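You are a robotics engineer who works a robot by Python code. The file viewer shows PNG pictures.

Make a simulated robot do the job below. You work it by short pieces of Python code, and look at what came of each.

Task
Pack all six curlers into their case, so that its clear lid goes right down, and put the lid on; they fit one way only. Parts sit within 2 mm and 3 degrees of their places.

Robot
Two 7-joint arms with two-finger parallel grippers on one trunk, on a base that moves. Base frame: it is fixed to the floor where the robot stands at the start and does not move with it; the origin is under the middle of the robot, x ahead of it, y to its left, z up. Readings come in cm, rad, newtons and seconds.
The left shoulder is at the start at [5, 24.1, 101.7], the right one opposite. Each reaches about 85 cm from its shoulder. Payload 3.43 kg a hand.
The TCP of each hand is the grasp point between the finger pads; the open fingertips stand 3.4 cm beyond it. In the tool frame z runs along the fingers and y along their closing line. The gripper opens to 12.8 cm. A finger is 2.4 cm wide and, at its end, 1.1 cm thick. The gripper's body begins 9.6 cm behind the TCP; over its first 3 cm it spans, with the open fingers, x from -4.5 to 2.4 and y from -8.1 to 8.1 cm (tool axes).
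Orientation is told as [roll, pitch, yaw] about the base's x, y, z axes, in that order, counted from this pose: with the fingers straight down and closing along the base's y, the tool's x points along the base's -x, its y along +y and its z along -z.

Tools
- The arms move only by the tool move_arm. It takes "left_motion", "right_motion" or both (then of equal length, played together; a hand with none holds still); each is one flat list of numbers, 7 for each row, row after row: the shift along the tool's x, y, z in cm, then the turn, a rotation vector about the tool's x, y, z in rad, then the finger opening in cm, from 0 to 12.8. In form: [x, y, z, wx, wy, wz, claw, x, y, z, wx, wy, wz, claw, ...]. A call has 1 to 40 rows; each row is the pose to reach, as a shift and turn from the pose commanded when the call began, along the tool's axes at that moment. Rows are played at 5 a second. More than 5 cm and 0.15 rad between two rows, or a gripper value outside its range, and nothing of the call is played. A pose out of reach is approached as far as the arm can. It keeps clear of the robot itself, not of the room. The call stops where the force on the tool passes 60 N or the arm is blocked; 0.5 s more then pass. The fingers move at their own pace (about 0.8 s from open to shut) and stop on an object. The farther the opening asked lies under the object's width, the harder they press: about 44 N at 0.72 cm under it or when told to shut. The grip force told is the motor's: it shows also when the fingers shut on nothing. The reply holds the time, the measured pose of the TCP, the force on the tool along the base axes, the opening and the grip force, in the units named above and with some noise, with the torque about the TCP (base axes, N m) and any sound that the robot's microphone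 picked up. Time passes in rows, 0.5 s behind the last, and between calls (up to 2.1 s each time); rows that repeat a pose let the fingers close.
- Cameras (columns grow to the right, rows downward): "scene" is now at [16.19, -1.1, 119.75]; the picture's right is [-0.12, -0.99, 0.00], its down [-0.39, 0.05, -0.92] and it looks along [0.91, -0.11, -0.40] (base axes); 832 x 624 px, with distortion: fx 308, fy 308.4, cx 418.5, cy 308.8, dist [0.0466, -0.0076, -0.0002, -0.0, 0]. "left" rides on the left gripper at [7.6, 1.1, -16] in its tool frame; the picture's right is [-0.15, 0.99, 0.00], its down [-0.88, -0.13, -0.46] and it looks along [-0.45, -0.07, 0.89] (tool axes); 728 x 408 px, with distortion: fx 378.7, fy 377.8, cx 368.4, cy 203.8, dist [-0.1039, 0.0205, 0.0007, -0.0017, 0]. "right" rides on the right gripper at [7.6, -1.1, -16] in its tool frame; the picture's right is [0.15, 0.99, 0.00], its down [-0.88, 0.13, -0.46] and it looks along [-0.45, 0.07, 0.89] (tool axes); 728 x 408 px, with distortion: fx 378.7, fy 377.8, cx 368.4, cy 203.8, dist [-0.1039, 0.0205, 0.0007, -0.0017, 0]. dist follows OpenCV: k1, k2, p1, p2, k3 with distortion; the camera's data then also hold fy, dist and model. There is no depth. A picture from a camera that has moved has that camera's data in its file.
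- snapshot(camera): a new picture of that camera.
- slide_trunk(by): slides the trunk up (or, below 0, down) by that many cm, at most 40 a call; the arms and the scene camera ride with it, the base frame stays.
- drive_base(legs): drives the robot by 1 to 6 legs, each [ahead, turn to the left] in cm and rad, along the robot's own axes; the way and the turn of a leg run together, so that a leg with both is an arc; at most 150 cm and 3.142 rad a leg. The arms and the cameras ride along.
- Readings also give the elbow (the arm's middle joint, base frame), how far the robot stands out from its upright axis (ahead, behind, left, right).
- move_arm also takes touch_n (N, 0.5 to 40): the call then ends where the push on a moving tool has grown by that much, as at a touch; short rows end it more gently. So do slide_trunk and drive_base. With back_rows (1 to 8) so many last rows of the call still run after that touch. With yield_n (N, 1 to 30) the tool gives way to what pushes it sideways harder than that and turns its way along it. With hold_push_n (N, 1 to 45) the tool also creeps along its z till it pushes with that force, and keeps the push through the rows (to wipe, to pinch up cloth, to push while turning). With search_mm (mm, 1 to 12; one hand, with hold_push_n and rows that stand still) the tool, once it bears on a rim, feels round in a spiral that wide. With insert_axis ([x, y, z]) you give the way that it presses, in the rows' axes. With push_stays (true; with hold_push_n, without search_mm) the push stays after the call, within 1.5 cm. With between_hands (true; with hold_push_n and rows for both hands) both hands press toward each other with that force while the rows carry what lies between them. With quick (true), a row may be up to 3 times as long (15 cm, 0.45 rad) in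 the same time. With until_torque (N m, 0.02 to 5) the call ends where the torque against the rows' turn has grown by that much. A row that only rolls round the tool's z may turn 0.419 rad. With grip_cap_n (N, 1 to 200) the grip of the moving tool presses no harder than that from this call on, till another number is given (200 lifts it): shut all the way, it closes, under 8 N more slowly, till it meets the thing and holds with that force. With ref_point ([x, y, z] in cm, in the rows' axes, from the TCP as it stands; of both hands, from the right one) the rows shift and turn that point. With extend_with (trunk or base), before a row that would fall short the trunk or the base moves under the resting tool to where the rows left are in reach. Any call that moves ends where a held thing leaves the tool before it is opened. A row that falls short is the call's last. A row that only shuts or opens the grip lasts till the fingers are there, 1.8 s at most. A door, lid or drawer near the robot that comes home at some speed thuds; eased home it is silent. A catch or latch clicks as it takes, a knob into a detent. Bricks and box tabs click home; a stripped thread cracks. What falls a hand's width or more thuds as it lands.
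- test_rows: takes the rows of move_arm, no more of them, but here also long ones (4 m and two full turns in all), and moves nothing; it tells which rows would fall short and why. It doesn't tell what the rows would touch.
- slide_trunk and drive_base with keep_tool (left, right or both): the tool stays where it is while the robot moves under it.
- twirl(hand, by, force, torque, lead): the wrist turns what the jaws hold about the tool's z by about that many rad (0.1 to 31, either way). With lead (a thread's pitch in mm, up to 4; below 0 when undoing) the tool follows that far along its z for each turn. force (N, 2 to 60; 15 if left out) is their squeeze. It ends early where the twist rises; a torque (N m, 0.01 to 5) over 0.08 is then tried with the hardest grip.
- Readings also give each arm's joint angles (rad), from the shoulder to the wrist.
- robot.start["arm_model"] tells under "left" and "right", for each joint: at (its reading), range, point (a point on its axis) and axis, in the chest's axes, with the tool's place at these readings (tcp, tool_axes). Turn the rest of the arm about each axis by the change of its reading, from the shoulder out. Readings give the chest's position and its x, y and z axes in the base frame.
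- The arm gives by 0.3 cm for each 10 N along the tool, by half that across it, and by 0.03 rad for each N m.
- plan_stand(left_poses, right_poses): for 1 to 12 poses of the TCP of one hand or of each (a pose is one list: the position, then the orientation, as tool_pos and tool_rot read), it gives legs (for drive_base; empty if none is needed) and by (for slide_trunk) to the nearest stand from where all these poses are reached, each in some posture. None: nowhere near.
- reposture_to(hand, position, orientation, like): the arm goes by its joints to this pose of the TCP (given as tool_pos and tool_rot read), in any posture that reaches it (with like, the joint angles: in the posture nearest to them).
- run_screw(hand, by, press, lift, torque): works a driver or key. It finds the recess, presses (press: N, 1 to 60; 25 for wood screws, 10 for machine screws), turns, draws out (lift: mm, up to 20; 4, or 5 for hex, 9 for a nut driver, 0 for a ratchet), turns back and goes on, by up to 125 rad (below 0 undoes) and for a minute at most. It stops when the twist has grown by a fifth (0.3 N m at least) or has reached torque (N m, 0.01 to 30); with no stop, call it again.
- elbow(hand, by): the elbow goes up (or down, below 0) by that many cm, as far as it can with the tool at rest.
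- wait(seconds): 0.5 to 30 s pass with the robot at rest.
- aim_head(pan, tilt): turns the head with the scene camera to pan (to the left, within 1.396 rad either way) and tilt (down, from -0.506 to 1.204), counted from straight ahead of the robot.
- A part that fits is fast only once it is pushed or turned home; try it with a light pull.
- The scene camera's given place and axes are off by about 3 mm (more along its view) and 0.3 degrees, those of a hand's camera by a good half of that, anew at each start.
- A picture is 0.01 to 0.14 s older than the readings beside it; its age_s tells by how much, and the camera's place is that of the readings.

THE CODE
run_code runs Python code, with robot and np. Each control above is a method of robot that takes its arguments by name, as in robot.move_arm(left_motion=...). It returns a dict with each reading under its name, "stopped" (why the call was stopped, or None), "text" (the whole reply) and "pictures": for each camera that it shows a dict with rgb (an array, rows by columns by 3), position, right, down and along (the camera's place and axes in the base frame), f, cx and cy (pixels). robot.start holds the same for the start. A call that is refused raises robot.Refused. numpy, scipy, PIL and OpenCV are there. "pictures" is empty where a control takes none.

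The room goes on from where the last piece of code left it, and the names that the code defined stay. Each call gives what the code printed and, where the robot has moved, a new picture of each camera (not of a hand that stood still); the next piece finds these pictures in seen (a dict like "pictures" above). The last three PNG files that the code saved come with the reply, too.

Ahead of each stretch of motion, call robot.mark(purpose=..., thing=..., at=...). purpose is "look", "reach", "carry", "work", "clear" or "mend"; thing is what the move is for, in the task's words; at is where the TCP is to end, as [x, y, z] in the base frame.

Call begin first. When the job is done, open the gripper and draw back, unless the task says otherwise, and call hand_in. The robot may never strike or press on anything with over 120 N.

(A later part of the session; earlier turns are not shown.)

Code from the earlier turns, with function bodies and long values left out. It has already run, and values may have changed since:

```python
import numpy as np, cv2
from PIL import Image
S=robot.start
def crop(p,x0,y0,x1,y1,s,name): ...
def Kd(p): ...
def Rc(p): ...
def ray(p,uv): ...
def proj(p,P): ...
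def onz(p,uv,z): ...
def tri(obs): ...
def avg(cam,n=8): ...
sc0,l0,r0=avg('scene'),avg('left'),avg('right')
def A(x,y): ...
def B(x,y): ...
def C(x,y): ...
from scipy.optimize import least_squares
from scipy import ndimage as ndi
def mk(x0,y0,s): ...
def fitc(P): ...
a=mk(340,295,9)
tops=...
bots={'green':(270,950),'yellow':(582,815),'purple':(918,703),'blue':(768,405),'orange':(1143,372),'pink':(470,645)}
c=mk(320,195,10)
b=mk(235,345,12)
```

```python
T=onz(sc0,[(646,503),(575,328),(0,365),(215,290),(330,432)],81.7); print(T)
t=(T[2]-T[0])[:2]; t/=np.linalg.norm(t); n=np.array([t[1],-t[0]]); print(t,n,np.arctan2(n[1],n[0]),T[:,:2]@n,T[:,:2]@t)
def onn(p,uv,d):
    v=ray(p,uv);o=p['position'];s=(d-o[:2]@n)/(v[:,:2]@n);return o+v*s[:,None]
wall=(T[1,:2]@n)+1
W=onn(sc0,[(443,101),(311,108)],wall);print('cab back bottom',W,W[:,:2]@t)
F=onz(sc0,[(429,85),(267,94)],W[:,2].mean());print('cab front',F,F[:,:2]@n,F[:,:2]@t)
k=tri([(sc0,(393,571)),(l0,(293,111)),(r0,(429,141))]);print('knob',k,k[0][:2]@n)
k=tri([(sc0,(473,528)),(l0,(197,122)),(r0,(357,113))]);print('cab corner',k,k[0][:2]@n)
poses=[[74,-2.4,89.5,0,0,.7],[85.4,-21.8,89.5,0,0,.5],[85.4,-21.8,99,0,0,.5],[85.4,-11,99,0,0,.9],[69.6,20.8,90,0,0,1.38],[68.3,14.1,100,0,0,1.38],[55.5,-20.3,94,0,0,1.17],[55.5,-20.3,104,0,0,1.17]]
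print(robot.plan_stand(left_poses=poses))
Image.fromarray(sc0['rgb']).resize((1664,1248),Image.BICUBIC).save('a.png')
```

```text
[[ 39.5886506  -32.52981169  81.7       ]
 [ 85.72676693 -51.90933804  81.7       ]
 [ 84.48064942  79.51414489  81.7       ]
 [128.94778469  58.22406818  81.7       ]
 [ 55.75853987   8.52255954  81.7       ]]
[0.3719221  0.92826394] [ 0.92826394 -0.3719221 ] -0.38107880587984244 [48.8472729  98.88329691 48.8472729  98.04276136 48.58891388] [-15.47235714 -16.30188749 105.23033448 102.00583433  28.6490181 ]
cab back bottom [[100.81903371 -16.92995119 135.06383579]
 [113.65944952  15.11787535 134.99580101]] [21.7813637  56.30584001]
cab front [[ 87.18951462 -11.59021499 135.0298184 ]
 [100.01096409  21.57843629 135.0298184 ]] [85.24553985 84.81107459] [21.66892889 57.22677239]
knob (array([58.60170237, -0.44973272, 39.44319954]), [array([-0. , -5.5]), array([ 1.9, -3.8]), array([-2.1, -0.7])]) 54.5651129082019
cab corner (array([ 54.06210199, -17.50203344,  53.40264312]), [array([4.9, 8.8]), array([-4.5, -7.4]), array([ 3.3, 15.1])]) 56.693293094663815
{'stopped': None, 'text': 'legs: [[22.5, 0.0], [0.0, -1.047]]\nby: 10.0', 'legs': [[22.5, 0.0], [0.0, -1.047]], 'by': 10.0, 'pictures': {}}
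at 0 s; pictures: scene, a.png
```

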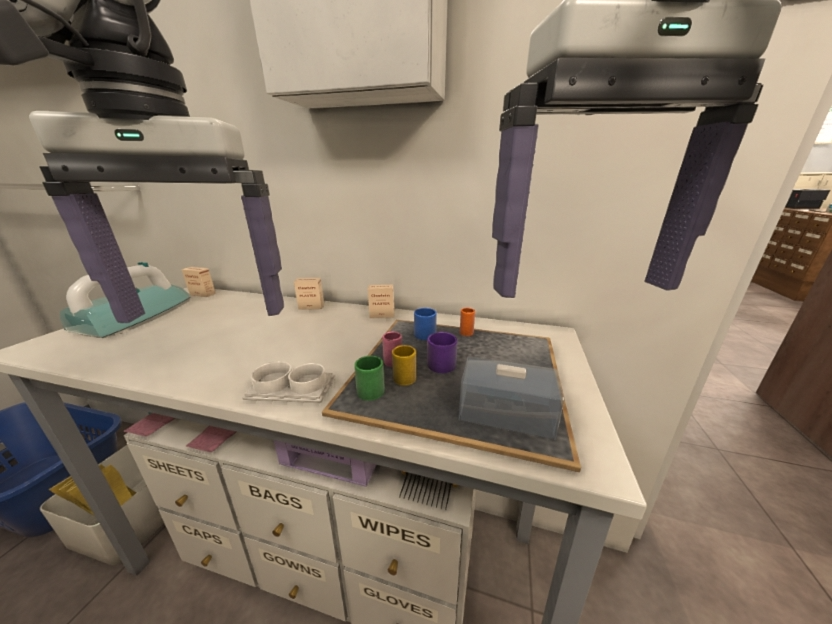

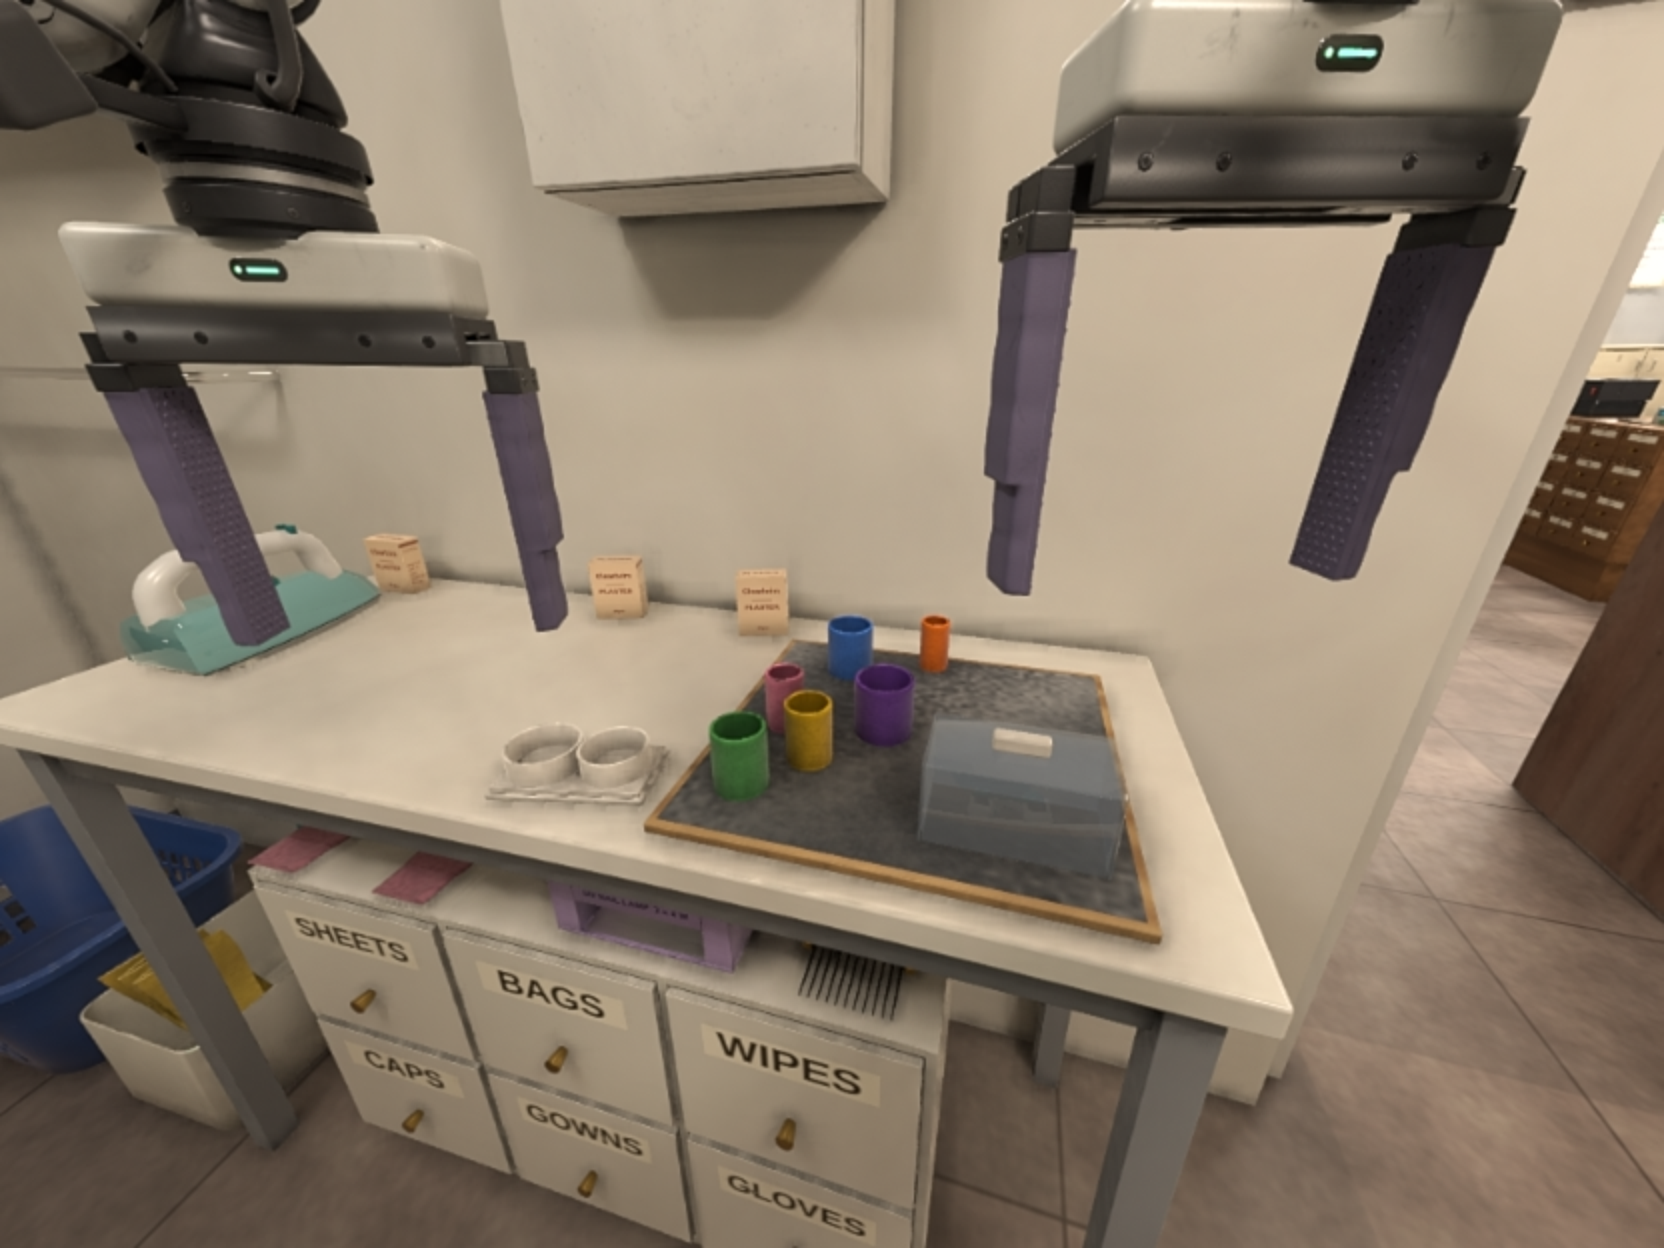

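```python
from scipy.spatial.transform import Rotation as Ro, Slerp
R0=np.diag([-1.,1,-1])
def Rt(rpy): return Ro.from_euler('xyz',rpy).as_matrix()@R0
AM=S['arm_model']['left']
def fk(q,full=False):
    R=np.eye(3);p=np.zeros(3);pts=[]
    for i in range(7):
        a=np.array(AM['axis'][i]);a/=np.linalg.norm(a);c=np.array(AM['point'][i])
        pts.append(R@c+p)
        Ri=Ro.from_rotvec(a*(q[i]-AM['at'][i])).as_matrix()
        p=p+R@(c-Ri@c);R=R@Ri
    out=(R@np.array(AM['tcp'])+p,R@np.array(AM['tool_axes']).T)
    return out+(np.array(pts),) if full else out
lo,hi=np.array(AM['range']).T
def ik(P,R,q0):
    f=lambda q:np.r_[(fk(q)[0]-P),30*Ro.from_matrix(fk(q)[1]@R.T).as_rotvec(),0.05*(q-q0)]
    s=least_squares(f,np.clip(q0,lo+.06,hi-.06),bounds=(lo+.05,hi-.05));return s.x,np.linalg.norm(s.fun[:6])
L,th,up=17.5,-0.82,10
bx,by=L*np.sin(th)/th,L*(1-np.cos(th))/th
Rb=Ro.from_euler('z',th).as_matrix();cb=np.array([bx,by,101.8+up]);print(cb,cb[:2]@n)
q=np.array(AM['at'])
for ps in [[74,-2.4,100,.7],[74,-2.4,89,.7],[69.6,20.8,100,1.38],[69.6,20.8,89.5,1.38],[85.4,-21.8,99,1.2],[85.4,-21.8,89,1.2],[68.3,14.1,100,1.38],[68.3,14.1,89,1.38],[64.3,2.3,89,1.9],[64.3,2.3,99,1.9],[67.6,-4.4,89,1.9],[85.4,-11,89,1.38],[55.5,-20.3,93,1.17],[55.5,-20.3,103,1.17],[69,17.5,103,1.38]]:
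    q,e=ik(Rb.T@(np.array(ps[:3])-cb),Rb.T@Rt([0,0,ps[3]]),q)
    print(ps,np.round(q,2),round(e,2),'elbow',np.round(Rb@fk(q,True)[2][3]+cb,0))
```

```text
[ 15.60372198  -6.78186448 111.8       ] 17.00669779754012
[74, -2.4, 100, 0.7] [ 2.13  1.47 -1.79  1.84 -1.42  1.88 -1.23] 0.0 elbow [ 62.  24. 114.]
[74, -2.4, 89, 0.7] [ 1.96  1.53 -1.95  1.92 -1.55  1.58 -1.24] 0.0 elbow [ 61.  25. 112.]
[69.6, 20.8, 100, 1.38] [ 1.6   2.14 -1.19  1.93 -1.44  1.96 -1.13] 0.0 elbow [ 46.  36. 112.]
[69.6, 20.8, 89.5, 1.38] [ 1.62  2.22 -1.54  2.01 -1.57  1.64 -1.16] 0.0 elbow [ 44.  36. 111.]
[85.4, -21.8, 99, 1.2] [ 1.76  0.72 -1.54  0.86 -1.56  1.78 -0.98] 0.0 elbow [ 67.   1. 116.]
[85.4, -21.8, 89, 1.2] [ 1.58  0.77 -1.56  0.95 -1.57  1.59 -0.94] 0.0 elbow [ 67.   2. 112.]
[68.3, 14.1, 100, 1.38] [ 1.62  2.03 -1.19  2.06 -1.38  1.96 -0.87] 0.0 elbow [ 49.  34. 112.]
[68.3, 14.1, 89, 1.38] [ 1.57  2.12 -1.54  2.14 -1.56  1.59 -0.91] 0.0 elbow [ 47.  35. 112.]
[64.3, 2.3, 89, 1.9] [ 1.57  1.82 -1.54  2.32 -1.55  1.59  0.09] 0.0 elbow [ 55.  31. 112.]
[64.3, 2.3, 99, 1.9] [ 1.74  1.73 -1.3   2.25 -1.31  1.92  0.14] 0.0 elbow [ 57.  29. 112.]
[67.6, -4.4, 89, 1.9] [ 1.53  1.54 -1.5   2.15 -1.56  1.6   0.18] 0.0 elbow [ 61.  25. 112.]
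[85.4, -11, 89, 1.38] [ 1.55  1.1  -1.51  1.26 -1.59  1.61 -0.78] 0.0 elbow [ 67.  13. 112.]
[55.5, -20.3, 93, 1.17] [ 1.65  0.92 -1.49  2.14 -1.45  1.67  0.08] 0.0 elbow [ 68.   7. 114.]
[55.5, -20.3, 103, 1.17] [ 1.83  0.86 -1.37  2.03 -1.23  1.85  0.08] 0.0 elbow [ 67.   6. 118.]
[69, 17.5, 103, 1.38] [ 1.43  2.09 -1.    1.96 -1.32  1.96 -1.01] 0.0 elbow [ 48.  35. 115.]
at 0 s; pictures: none, as the robot has not moved
```

```python
robot.mark(purpose='reach',thing='pink curler',at=[74,-2.4,89.3])
r=robot.drive_base(legs=[[17.5,-0.82]]);print(r['stopped'],r['robot x, y, heading'])
r=robot.slide_trunk(by=10);print(r['stopped'])
r=robot.aim_head(pan=1.0,tilt=0.72);print(r['text'])
```

```text
None [15.29, -6.61, -0.838]
None
time_s: 6.3
left_tool_pos: [61.94, -31.47, 119.18]
left_tool_rot: [-0.001, 0.001, -0.834]
left_force: [-1.0, -0.1, -0.2]
left_ft_torque: [0.0, -0.01, -0.03]
left_width: 12.8
left_grip_force: 0.1
left_joint angles: [2.22, 0.4, -1.653, 1.047, -1.115, 2.011, -2.416]
left_elbow: [59.75, -4.82, 129.29]
right_tool_pos: [29.01, -48.63, 123.84]
right_tool_rot: [0.001, 0.0, -0.837]
right_force: [-0.4, 0.1, 0.2]
right_ft_torque: [-0.02, 0.0, 0.01]
right_width: 12.82
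right_grip_force: 0.2
right_joint angles: [2.484, 0.513, -1.768, 1.316, -0.843, 2.012, -2.251]
right_elbow: [2.4, -48.6, 133.35]
trunk travel left (down, up): [-28.8, 11.3]
robot x, y, heading: [15.3, -6.63, -0.84]
stands out: [54.5, 28.0, 40.8, 44.5]
chest position: [15.28, -6.79, 111.69]
chest axes: [[0.6708, -0.7416, 0.0], [0.7416, 0.6708, 0.0], [0.0, 0.0, 1.0]]
head pan, tilt: [0.998, 0.721]
at 6 s; pictures: scene, right, left
```

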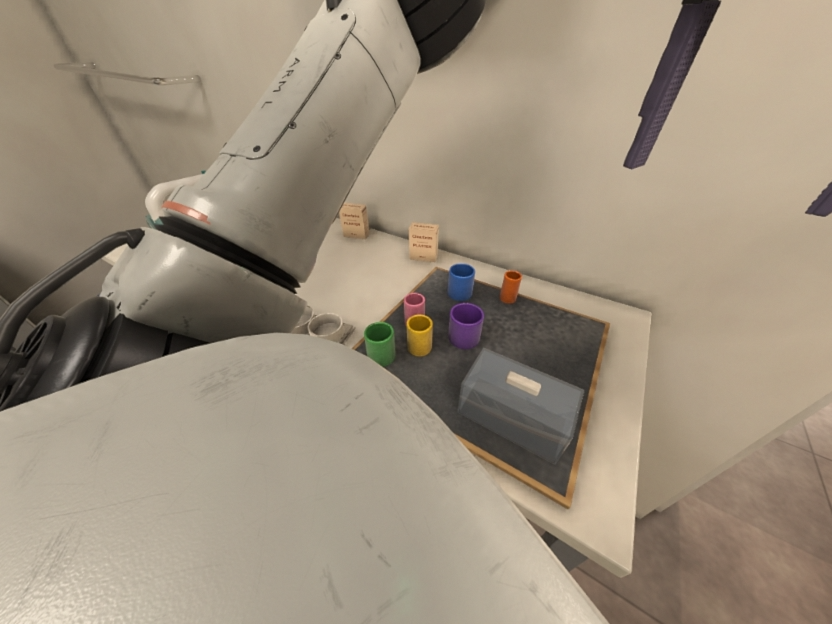

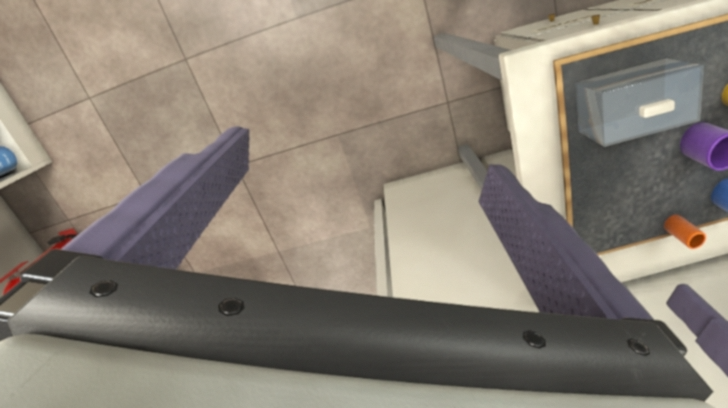

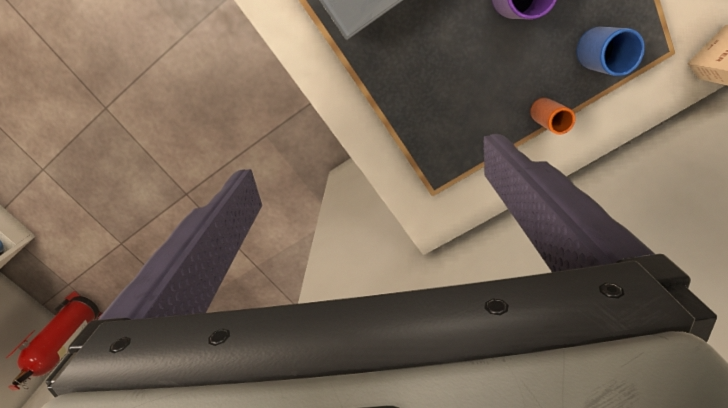

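```python
sc1,l1,r1=avg('scene'),avg('left'),avg('right')
last=r
def tag(p,r,h='left'):
    p['tp']=np.array(r[h+'_tool_pos']);p['tR']=Rt(r[h+'_tool_rot']);return p
tag(l0,S);tag(l1,r)
for p in (l0,l1):
    print(np.round(p['tR'].T@(p['position']-p['tp']),3)); print(np.round(p['tR'].T@Rc(p),4))
print(sc1['position'])
print('orange',tri([(l1,(562,121)),(r1,(696,240)),(sc1,(513,274))]))
print('blue',tri([(l1,(623,51)),(sc1,(462,269))]))
k=tri([(l1,(423,254)),(sc1,(651,312))]);print('table corner',k,k[0][:2]@n)
k=tri([(l1,(433,196)),(sc1,(609,323))]);print('mat corner',k,k[0][:2]@n)
crop(l1,480,0,680,150,7,'a.png');crop(sc1,280,250,600,470,4,'b.png')
```

```text
[  7.566   0.984 -15.913]
[[-1.465e-01 -8.803e-01 -4.513e-01]
 [ 9.892e-01 -1.301e-01 -6.730e-02]
 [ 5.000e-04 -4.562e-01  8.899e-01]]
[  7.514   0.887 -15.883]
[[-1.487e-01 -8.797e-01 -4.516e-01]
 [ 9.889e-01 -1.326e-01 -6.730e-02]
 [-6.000e-04 -4.566e-01  8.897e-01]]
[ 28.29 -10.61 126.96]
orange (array([ 84.01814205, -21.47387213,  89.67738042]), [array([-0.1, -0.9]), array([0.5, 1.3]), array([-0.1,  0.7])])
blue (array([ 84.2227297 , -10.98283541,  89.7628704 ]), [array([ 1. , -0.4]), array([0.4, 0.3])])
table corner (array([ 85.26742358, -50.8284673 ,  82.48735625]), [array([-1.6,  0.8]), array([-1.7, -0.4])]) 98.05490532512745
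mat corner (array([ 79.74968051, -41.11072308,  82.9612239 ]), [array([-1.3,  0.6]), array([-1.2, -0.4])]) 89.31873952260456
at 6 s; pictures: a.png, b.png
```

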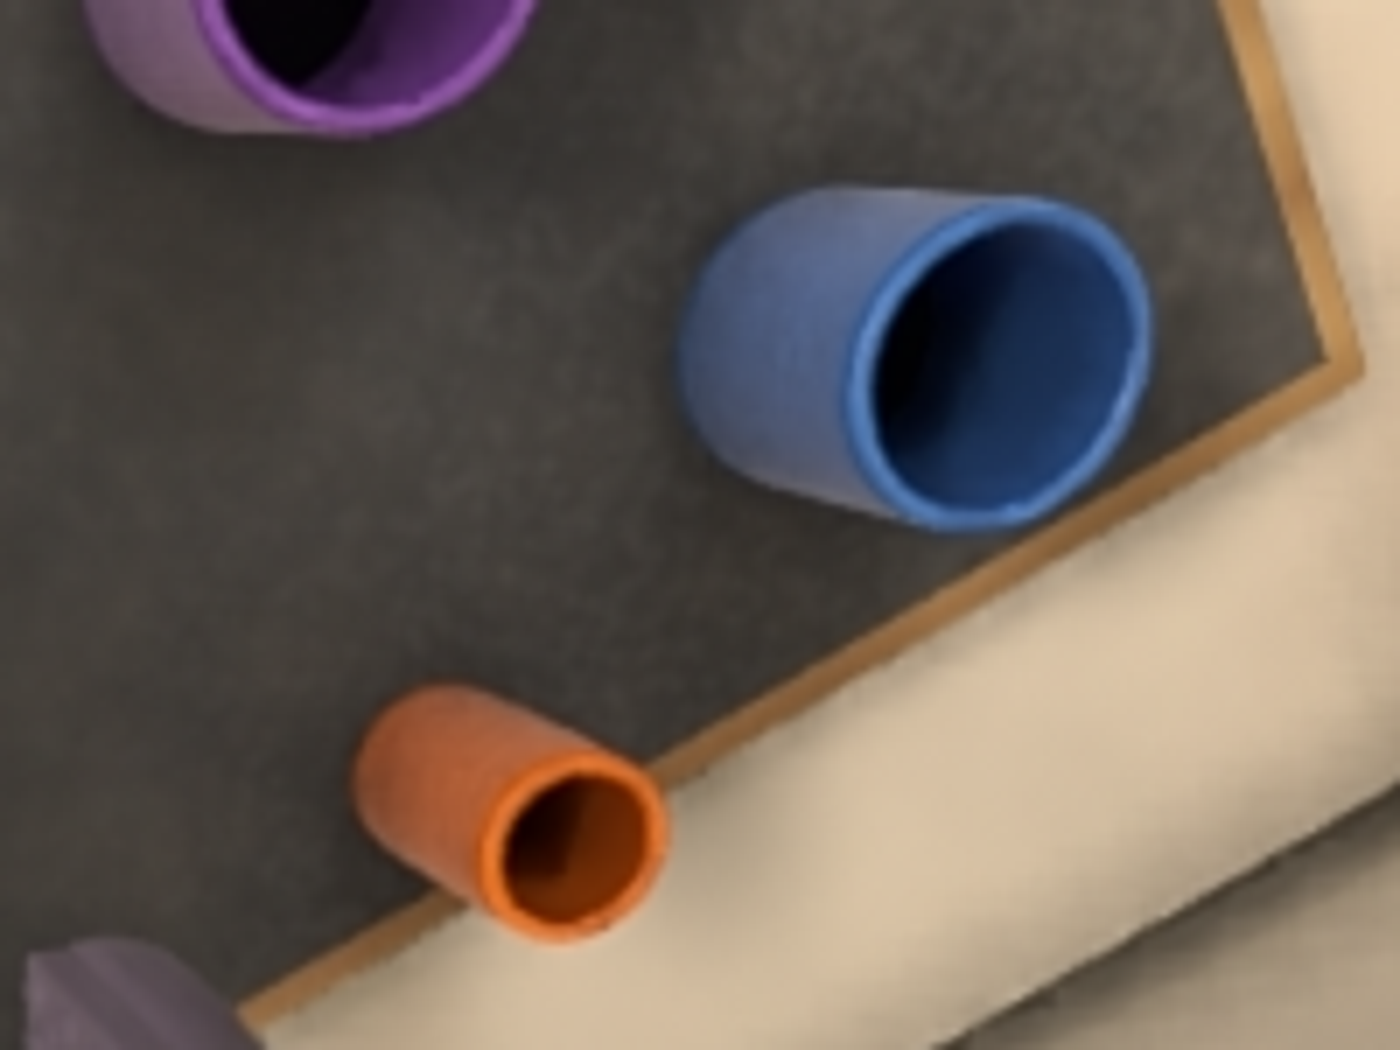

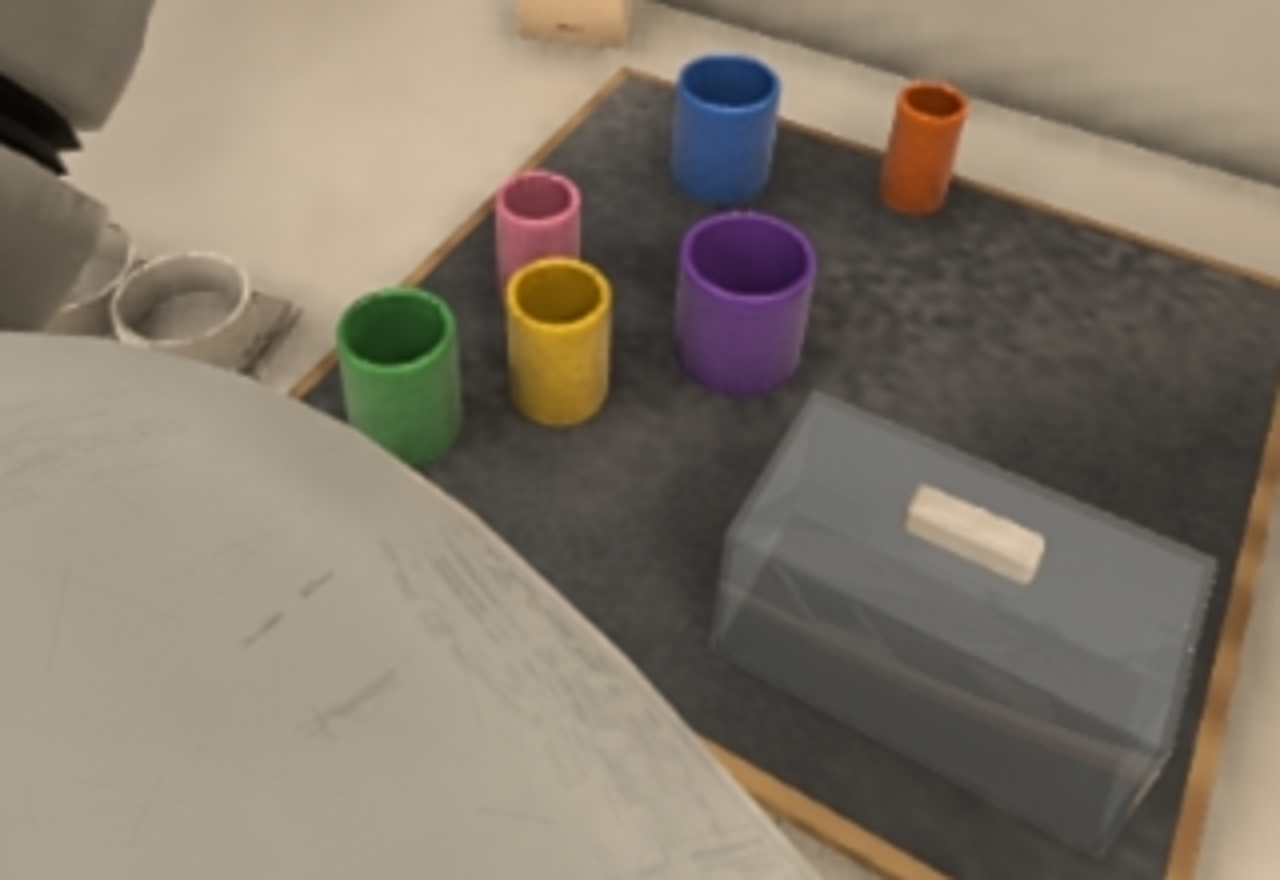

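```python
LOG=[]
def cur():
    return np.array(last['left_tool_pos']),Rt(last['left_tool_rot'])
def rows_for(way,w0,vmax=3.6,wmax=0.12,base=None,hold=0,nmin=2,blend=3.0):
    # way: list of (pos, R or yaw, width)
    p0,Rr=base if base is not None else cur()
    P=[p0]+[np.array(w[0],float) for w in way]
    Rs=[Rr]+[Rt([0,0,w[1]]) if np.isscalar(w[1]) else w[1] for w in way]
    Wd=[w0]+[w[2] for w in way]
    d=[max(np.linalg.norm(P[i+1]-P[i])/vmax,Ro.from_matrix(Rs[i].T@Rs[i+1]).magnitude()/wmax,1e-3) for i in range(len(way))]
    s=np.r_[0,np.cumsum(d)];tot=s[-1]
    N=max(nmin,int(np.ceil(tot+2)))
    v=np.minimum(np.minimum(np.arange(1,N+1),np.arange(N,0,-1))/2.6,1.0);u=np.cumsum(v)/v.sum()*tot;u[-1]=tot
    sl=Slerp(s,Ro.from_matrix(np.array(Rs)));P=np.array(P)
    pos=lambda x:np.array([np.interp(x,s,P[:,j]) for j in range(3)])
    rows=[]
    for x in u:
        h=min(blend/vmax,x,tot-x)
        p=np.mean([pos(x+e) for e in np.linspace(-h,h,9)],0)
        R=sl(min(x,tot)).as_matrix()
        rows.append(np.r_[Rr.T@(p-p0),Ro.from_matrix(Rr.T@R).as_rotvec(),np.interp(x,s,Wd)])
    rows+= [rows[-1]]*hold
    return [float(x) for x in np.array(rows).ravel()]
WID=12.8
def show(r):
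    print('stop:',r['stopped'],'| t',r['time_s'],'pos',r['left_tool_pos'],'rot',r['left_tool_rot'],'F',r['left_force'],'T',r['left_ft_torque'],'w',r['left_width'],'g',r['left_grip_force'],'q',r['left_joint angles'],'chest',r['chest position'],{k:v for k,v in r.items() if 'sound' in k or 'mean' in k or 'heard' in k})
def go(way,vmax=3.6,wmax=0.12,hold=0,nmin=2,blend=3.0,base=None,**kw):
    global last,WID
    rows=rows_for(way,WID,vmax,wmax,base,hold,nmin,blend)
    last=robot.move_arm(left_motion=rows,**kw);WID=way[-1][2];show(last)
    if 'left' in last['pictures']: LOG.append(tag({k:v for k,v in last['pictures']['left'].items() if k!='rgb'},last))
    return last
def test(way,**k): print(robot.test_rows(left_motion=rows_for(way,WID,**k))['text'])
way=[([84.0,-21.5,97.5],0.0,6.5)]
tr=robot.test_rows(left_motion=rows_for(way+[([84,-21.5,90.3],0.0,6.5)],WID));print({k:v for k,v in tr.items() if k!='pictures'})
```

```text
{'stopped': None, 'text': 'every row is in reach', 'every row is in reach': ''}
at 6 s; pictures: scene
```

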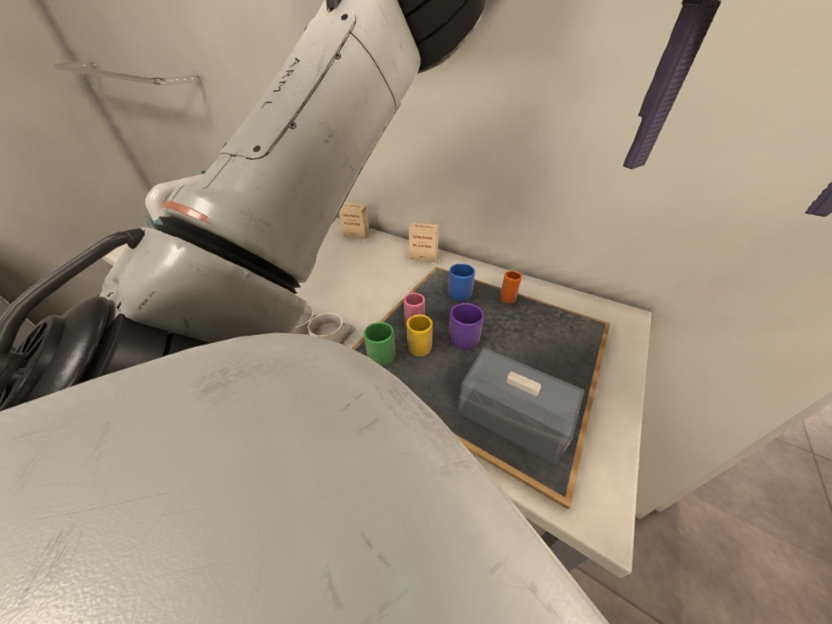

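```python
robot.mark(purpose='reach',thing='orange curler',at=[84,-21.5,90.3])
go(way)
l2=tag(avg('left'),last);sc2=avg('scene')
p=l2;print(np.round(p['tR'].T@(p['position']-p['tp']),3)); print(np.round(p['tR'].T@Rc(p),4))
crop(l2,0,0,728,408,2,'a.png')
```

```text
stop: None | t 9.2 pos [84.18, -21.73, 97.56] rot [0.003, 0.0, 0.0] F [-0.3, -0.2, 0.0] T [0.02, -0.02, -0.01] w 6.46 g 0.0 q [1.957, 0.756, -2.005, 0.977, -1.253, 1.597, -2.142] chest [15.27, -6.79, 111.7] {}
[  7.61    1.257 -15.826]
[[-1.456e-01 -8.804e-01 -4.513e-01]
 [ 9.893e-01 -1.300e-01 -6.560e-02]
 [-9.000e-04 -4.561e-01  8.899e-01]]
at 9 s; pictures: scene, left, a.png
```

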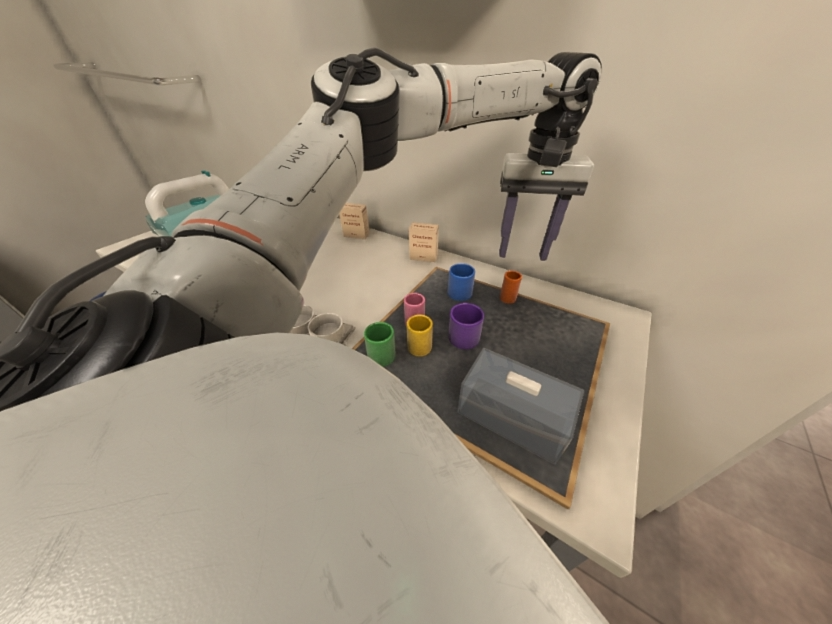

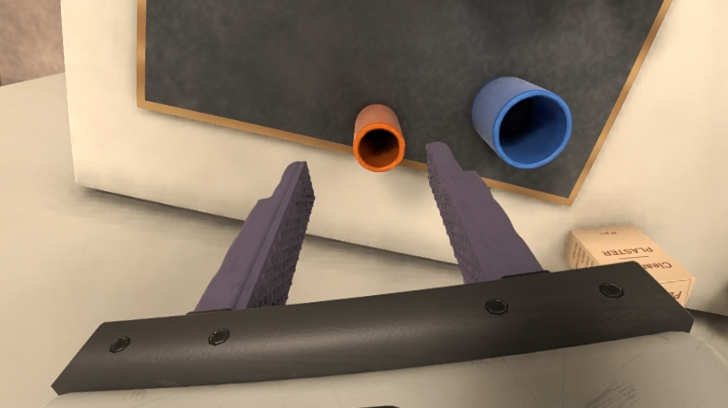

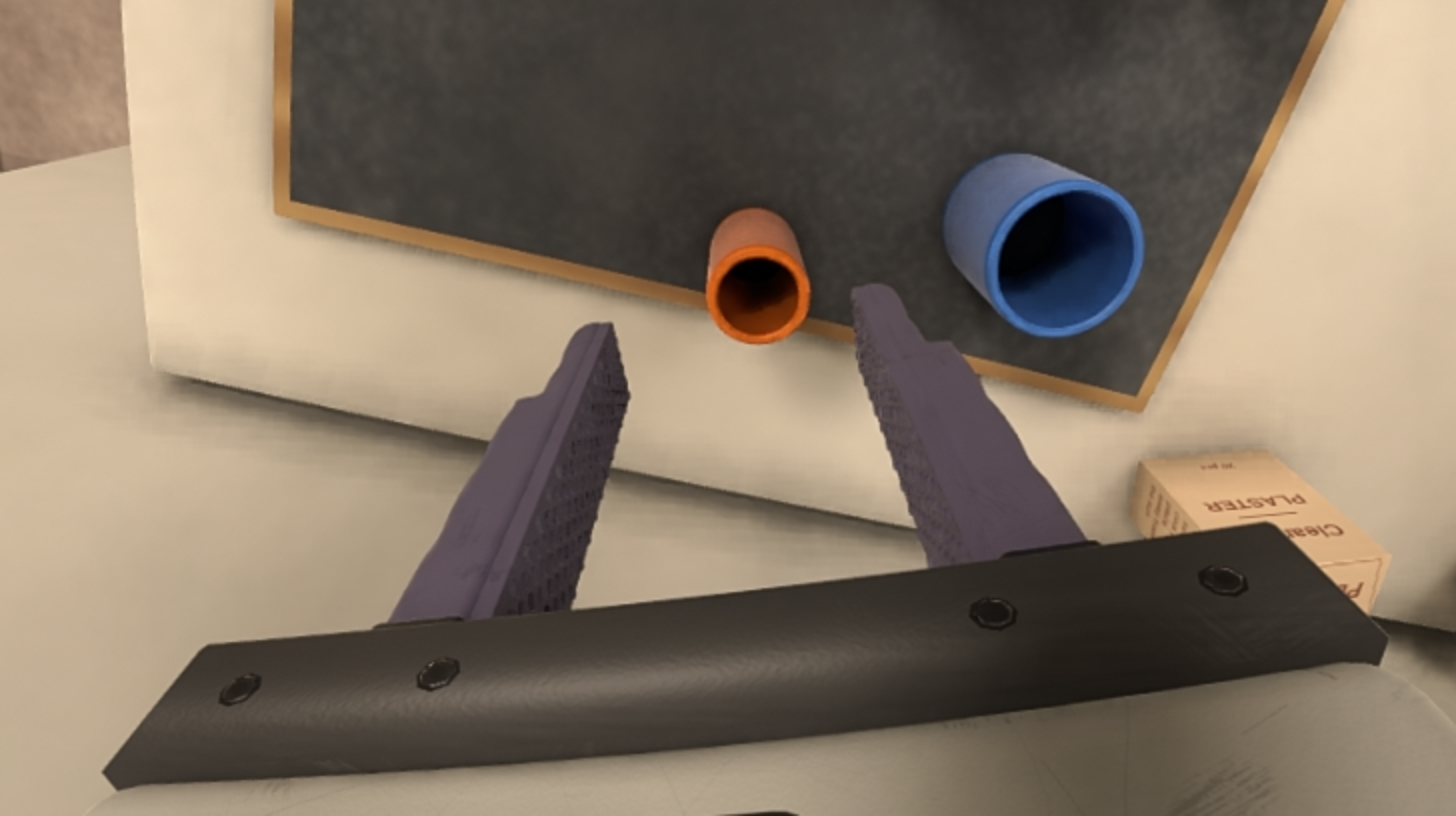

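```python
s_=robot.snapshot(camera='left');print({k:v for k,v in s_.items() if k!='pictures'})
print(last['pictures']['left']['position'],seen['left']['position'],l2['position'],s_['pictures']['left']['position'])
print(last['pictures']['left']['along'],seen['left']['along'],l2['along'],s_['pictures']['left']['along'])
def fkw(r):
    p,R=fk(np.array(r['left_joint angles']));C_=np.array(r['chest axes']).T
    return C_@p+r['chest position'],C_@R
for rr in (S,r,last):
    p,R=fkw(rr);print(np.round(p,2),rr['left_tool_pos'],np.round(Ro.from_matrix(R@R0).as_euler('xyz'),4),rr['left_tool_rot'])
for p,rr in ((l0,S),(l1,r),(l2,last)):
    P_,R=fkw(rr);print(np.round(R.T@(p['position']-P_),3))
print(last['text'])
print([m for m in dir(robot) if not m.startswith('_')])
```

```text
{'stopped': None, 'text': 'taken', 'taken': ''}
Traceback (most recent call last):
  File "code10", line 3, in <module>
    print(last['pictures']['left']['position'],seen['left']['position'],l2['position'],s_['pictures']['left']['position'])
          ~~~~~~~~~~~~~~~~^^^^^^^^
KeyError: 'left'
at 9 s; pictures: none, as the robot has not moved
```

```python
print(last['pictures'].keys())
print(seen['left']['position'],l2['position'],s_['pictures']['left']['position'])
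def fkw(r):
    p,R=fk(np.array(r['left_joint angles']));C_=np.array(r['chest axes']).T
    return C_@p+r['chest position'],C_@R
for rr in (S,r,last):
    p,R=fkw(rr);print(np.round(p,2),rr['left_tool_pos'],np.round(Ro.from_matrix(R@R0).as_euler('xyz'),4),rr['left_tool_rot'])
for p,rr in ((l0,S),(l1,r),(l2,last)):
    P_,R=fkw(rr);print(np.round(R.T@(p['position']-P_),3))
print(last['text'])
```

```text
dict_keys([])
[ 76.57 -20.52 113.39] [ 76.57 -20.52 113.39] [ 76.57 -20.52 113.39]
[ 49.64  17.86 109.38] [49.65, 17.98, 109.26] [ 0.0011  0.0012 -0.0008] [-0.001, 0.001, 0.0]
[ 61.9  -31.58 119.23] [61.94, -31.47, 119.18] [ 1.000e-04  1.700e-03 -8.354e-01] [-0.001, 0.001, -0.834]
[ 84.12 -21.66  97.65] [84.18, -21.73, 97.56] [ 0.0023 -0.0006 -0.0001] [0.003, 0.0, 0.0]
[  7.563   1.136 -15.785]
[  7.581   1.003 -15.822]
[  7.538   1.176 -15.738]
time_s: 9.2
left_tool_pos: [84.18, -21.73, 97.56]
left_tool_rot: [0.003, 0.0, 0.0]
left_force: [-0.3, -0.2, 0.0]
left_ft_torque: [0.02, -0.02, -0.01]
left_width: 6.46
left_grip_force: 0.0
left_joint angles: [1.957, 0.756, -2.005, 0.977, -1.253, 1.597, -2.142]
left_elbow: [66.36, 2.62, 119.68]
right_tool_pos: [29.0, -48.63, 123.85]
right_tool_rot: [0.001, 0.0, -0.837]
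right_force: [-1.0, 1.1, -0.5]
right_ft_torque: [-0.02, -0.02, -0.01]
right_width: 12.82
right_grip_force: 0.1
right_joint angles: [2.484, 0.515, -1.768, 1.318, -0.843, 2.011, -2.251]
right_elbow: [2.39, -48.67, 133.47]
left joints allow a turn about the tool's z of: [0.873, -5.236]
trunk travel left (down, up): [-28.8, 11.3]
robot x, y, heading: [15.31, -6.63, -0.84]
stands out: [63.7, 28.0, 50.9, 44.5]
chest position: [15.27, -6.79, 111.7]
chest axes: [[0.6709, -0.7416, 0.0], [0.7416, 0.6709, 0.0001], [-0.0001, 0.0, 1.0]]
head pan, tilt: [0.998, 0.721]
at 9 s; pictures: none, as the robot has not moved
```

```python
r2=avg('right',2)
for p,rr in ((r0,S),(r1,r),(r2,last)):
    R=Rt(rr['right_tool_rot']);print(p['position'],p['along'],rr['right_tool_pos'],np.round(R.T@(p['position']-rr['right_tool_pos']),3))
print(sc1['position'],sc2['position'],sc1['along'],sc2['along'])
def samp(p,uv):
    im=p.get('rgbf',p['rgb']).astype(float)
    return np.stack([ndi.map_coordinates(im[...,c],[uv[...,1],uv[...,0]],order=1,mode='nearest') for c in range(3)],-1)
def circ(c,r,ang,R=np.eye(3)): return np.array(c)+r*np.c_[np.cos(ang),np.sin(ang),0*ang]@R.T
def edge_pts(p,uv,nv,win=3.,feat=None,sign=1,thr=4):
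    s=np.arange(-win,win+.01,.1);pr=samp(p,uv[:,None,:]+s[None,:,None]*nv[:,None,:])
    if feat is None:
        g=np.linalg.norm(ndi.gaussian_filter1d(pr,5,axis=1,order=1,mode='nearest'),axis=2)*10
    elif sign==0: g=-ndi.gaussian_filter1d(feat(pr),10,axis=1,order=2,mode='nearest')*100
    else: g=sign*ndi.gaussian_filter1d(feat(pr),5,axis=1,order=1,mode='nearest')*10
    i=g.argmax(1);ok=(i>2)&(i<len(s)-3)&(g.max(1)>thr)
    H,W_=p['rgb'].shape[:2];ok&=(uv[:,0]>2)&(uv[:,0]<W_-3)&(uv[:,1]>2)&(uv[:,1]<H-3)
    return (uv+s[i][:,None]*nv)[ok]
def ring_pts(p,c,r,win=3.,feat=None,sign=1,ang=None,thr=4,R=np.eye(3)):
    ang=np.radians(np.arange(0,360,4.)) if ang is None else np.radians(ang)
    uv=proj(p,circ(c,r,ang,R));tg=proj(p,circ(c,r,ang+.01,R))-uv;o=proj(p,circ(c,r+.05,ang,R))-uv
    nv=np.c_[tg[:,1],-tg[:,0]];nv/=np.linalg.norm(nv,axis=1,keepdims=True);nv*=np.sign((nv*o).sum(1))[:,None]
    return edge_pts(p,uv,nv,win,feat,sign,thr)
def rfit(P,c0,r0,fixr=False):
    f=lambda x:np.linalg.norm(P[:,:2]-x[:2],axis=1)-(r0 if fixr else x[2])
    s=least_squares(f,np.r_[c0[:2],r0],loss='cauchy',f_scale=0.03);return s.x[:2],s.x[2],np.median(np.abs(s.fun))
vmaxf=lambda a:a.max(-1)
def ring(p,c,r,feat=vmaxf,sign=1,ang=None,wins=(5,3,2),fixr=False,thr=4):
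    c=np.array(c,float)
    for w in wins:
        uv=ring_pts(p,c,r,w,feat,sign,ang,thr);c[:2],r,e=rfit(onz(p,uv,c[2]),c,r,fixr)
    return dict(c=np.round(c,3),r=round(float(r),3),e=round(float(e),3),n=len(uv),uv=uv)
def pr(name,d): print(name,{k:v for k,v in d.items() if k!='uv'});return d
def over(p,box,s,name,pts=(),curves=()):
    x0,y0,x1,y1=box
    im=np.array(Image.fromarray(p['rgb']).crop(box).resize((int((x1-x0)*s),int((y1-y0)*s)),Image.BICUBIC))
    f=lambda uv:((np.array(uv)-[x0,y0]+.5)*s-.5)
    cols=[(0,255,0),(255,0,0),(0,255,255),(255,0,255),(255,255,0),(0,0,255)]
    for j,uv in enumerate(pts):
        for q_ in f(uv): cv2.circle(im,tuple(int(round(v)) for v in q_),1,cols[j%6],-1)
    for j,P in enumerate(curves):
        cv2.polylines(im,[np.round(f(proj(p,P))*16).astype(np.int32)],True,cols[j%6],1,cv2.LINE_AA,4)
    Image.fromarray(im).save(name)
for z in (89.3,89.7,90.1):
    o1=pr('o1',ring(l1,[84,-21.5,z],1.4));o2=pr('o2',ring(l2,[84,-21.5,z],1.4))
    b1=pr('b1',ring(l1,[84.2,-11,z],2.4));b2=pr('b2',ring(l2,[84.2,-11,z],2.4))
over(l2,(330,60,590,190),6,'a.png',[o2['uv'],b2['uv']])
```

```text
[ 32.55 -19.04 129.78] [ 0.4507  0.0671 -0.8902] [40.27, -17.96, 113.98] [  7.737  -1.056 -15.793]
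[ 23.15 -43.87 139.77] [ 0.3511 -0.2911 -0.89  ] [29.01, -48.63, 123.84] [  7.459  -1.148 -15.931]
[ 23.14 -43.87 139.77] [ 0.3513 -0.2912 -0.8899] [29.0, -48.63, 123.85] [  7.459  -1.148 -15.921]
[ 28.29 -10.61 126.96] [ 28.28 -10.61 126.97] [ 0.7416  0.1212 -0.6598] [ 0.7416  0.1213 -0.6598]
o1 {'c': array([ 84.283, -21.527,  89.3  ]), 'r': 1.36, 'e': 0.015, 'n': 90}
o2 {'c': array([ 83.481, -21.199,  89.3  ]), 'r': 1.8, 'e': 0.023, 'n': 32}
b1 {'c': array([ 84.503, -11.072,  89.3  ]), 'r': 2.354, 'e': 0.013, 'n': 90}
b2 {'c': array([ 84.443, -10.841,  89.3  ]), 'r': 2.251, 'e': 0.037, 'n': 29}
o1 {'c': array([ 84.05 , -21.561,  89.7  ]), 'r': 1.349, 'e': 0.015, 'n': 90}
o2 {'c': array([ 84.103, -21.248,  89.7  ]), 'r': 1.063, 'e': 0.029, 'n': 53}
b1 {'c': array([ 84.266, -11.196,  89.7  ]), 'r': 2.334, 'e': 0.013, 'n': 90}
b2 {'c': array([ 84.819, -10.753,  89.7  ]), 'r': 2.305, 'e': 0.008, 'n': 90}
o1 {'c': array([ 83.816, -21.594,  90.1  ]), 'r': 1.337, 'e': 0.014, 'n': 90}
o2 {'c': array([ 84.45 , -20.963,  90.1  ]), 'r': 1.303, 'e': 0.009, 'n': 90}
b1 {'c': array([ 84.032, -11.321,  90.1  ]), 'r': 2.313, 'e': 0.012, 'n': 90}
b2 {'c': array([ 84.68 , -10.918,  90.1  ]), 'r': 2.267, 'e': 0.008, 'n': 90}
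at 9 s; pictures: a.png
```

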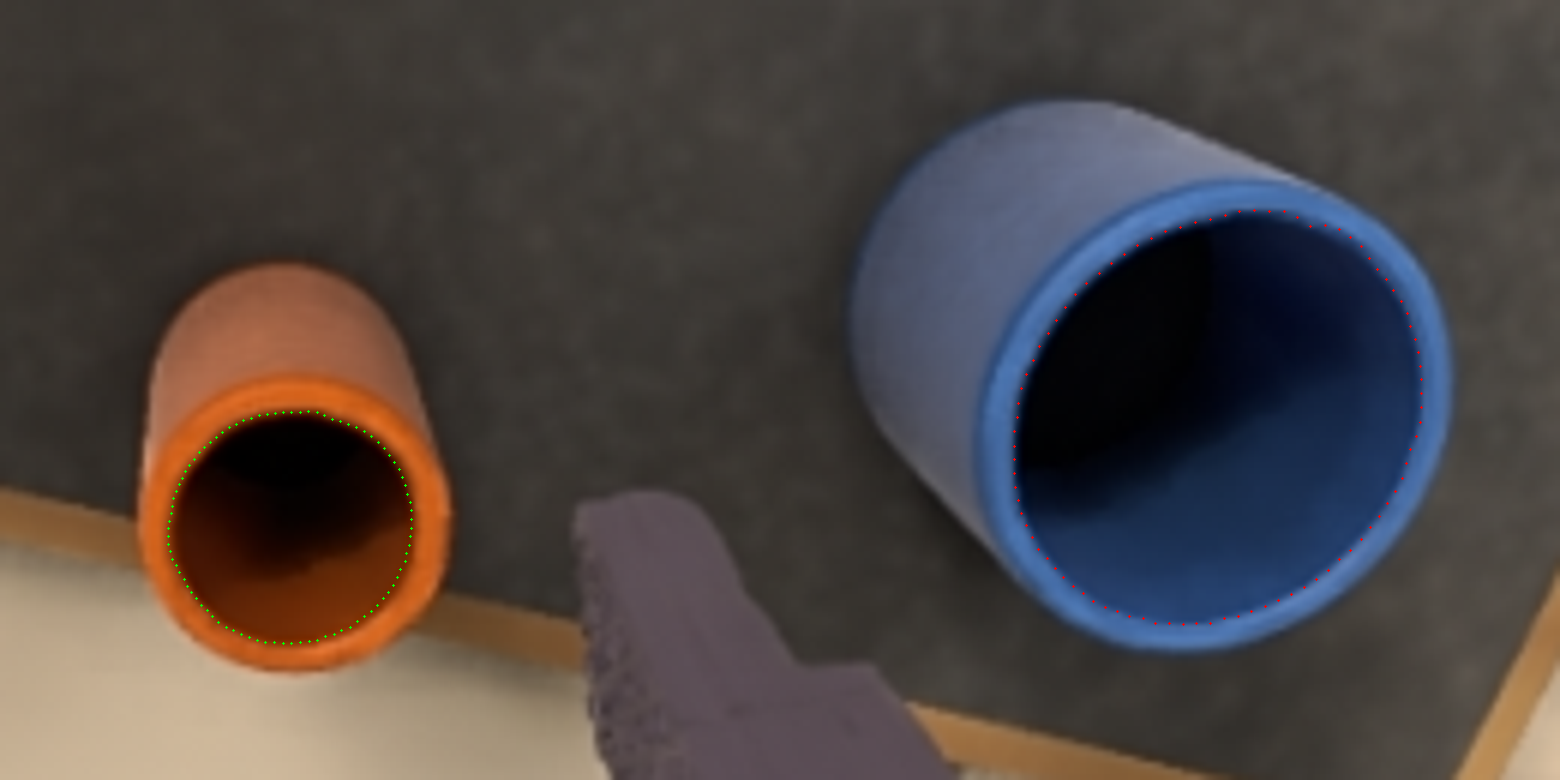

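```python
def toolcam(p,pos=(7.57,1.07,-15.85)):
    q=dict(p);M=np.array([[-.1469,-.8801,-.4514],[.9891,-.1309,-.0667],[-.0003,-.4563,.8898]])
    q['position']=np.array(pos);q['right'],q['down'],q['along']=M.T;return q
def pads(w): return [np.array([[1.2,s*w/2,3.4],[-1.2,s*w/2,3.4],[-1.2,s*w/2,-8],[1.2,s*w/2,-8]]) for s in(1,-1)]
over(toolcam(l2),(170,120,570,330),4,'a.png',curves=pads(6.46))
over(toolcam(l1),(80,110,680,340),2.7,'b.png',curves=pads(12.8))
P_,R_=cur()
over(sc2,(470,170,600,310),8,'c.png',curves=[c_@R_.T+P_ for c_ in pads(6.46)]+[circ([84.6,-21,89.7],1.65,np.linspace(0,6.28,40))])
```

```text
at 9 s; pictures: a.png, b.png, c.png
```

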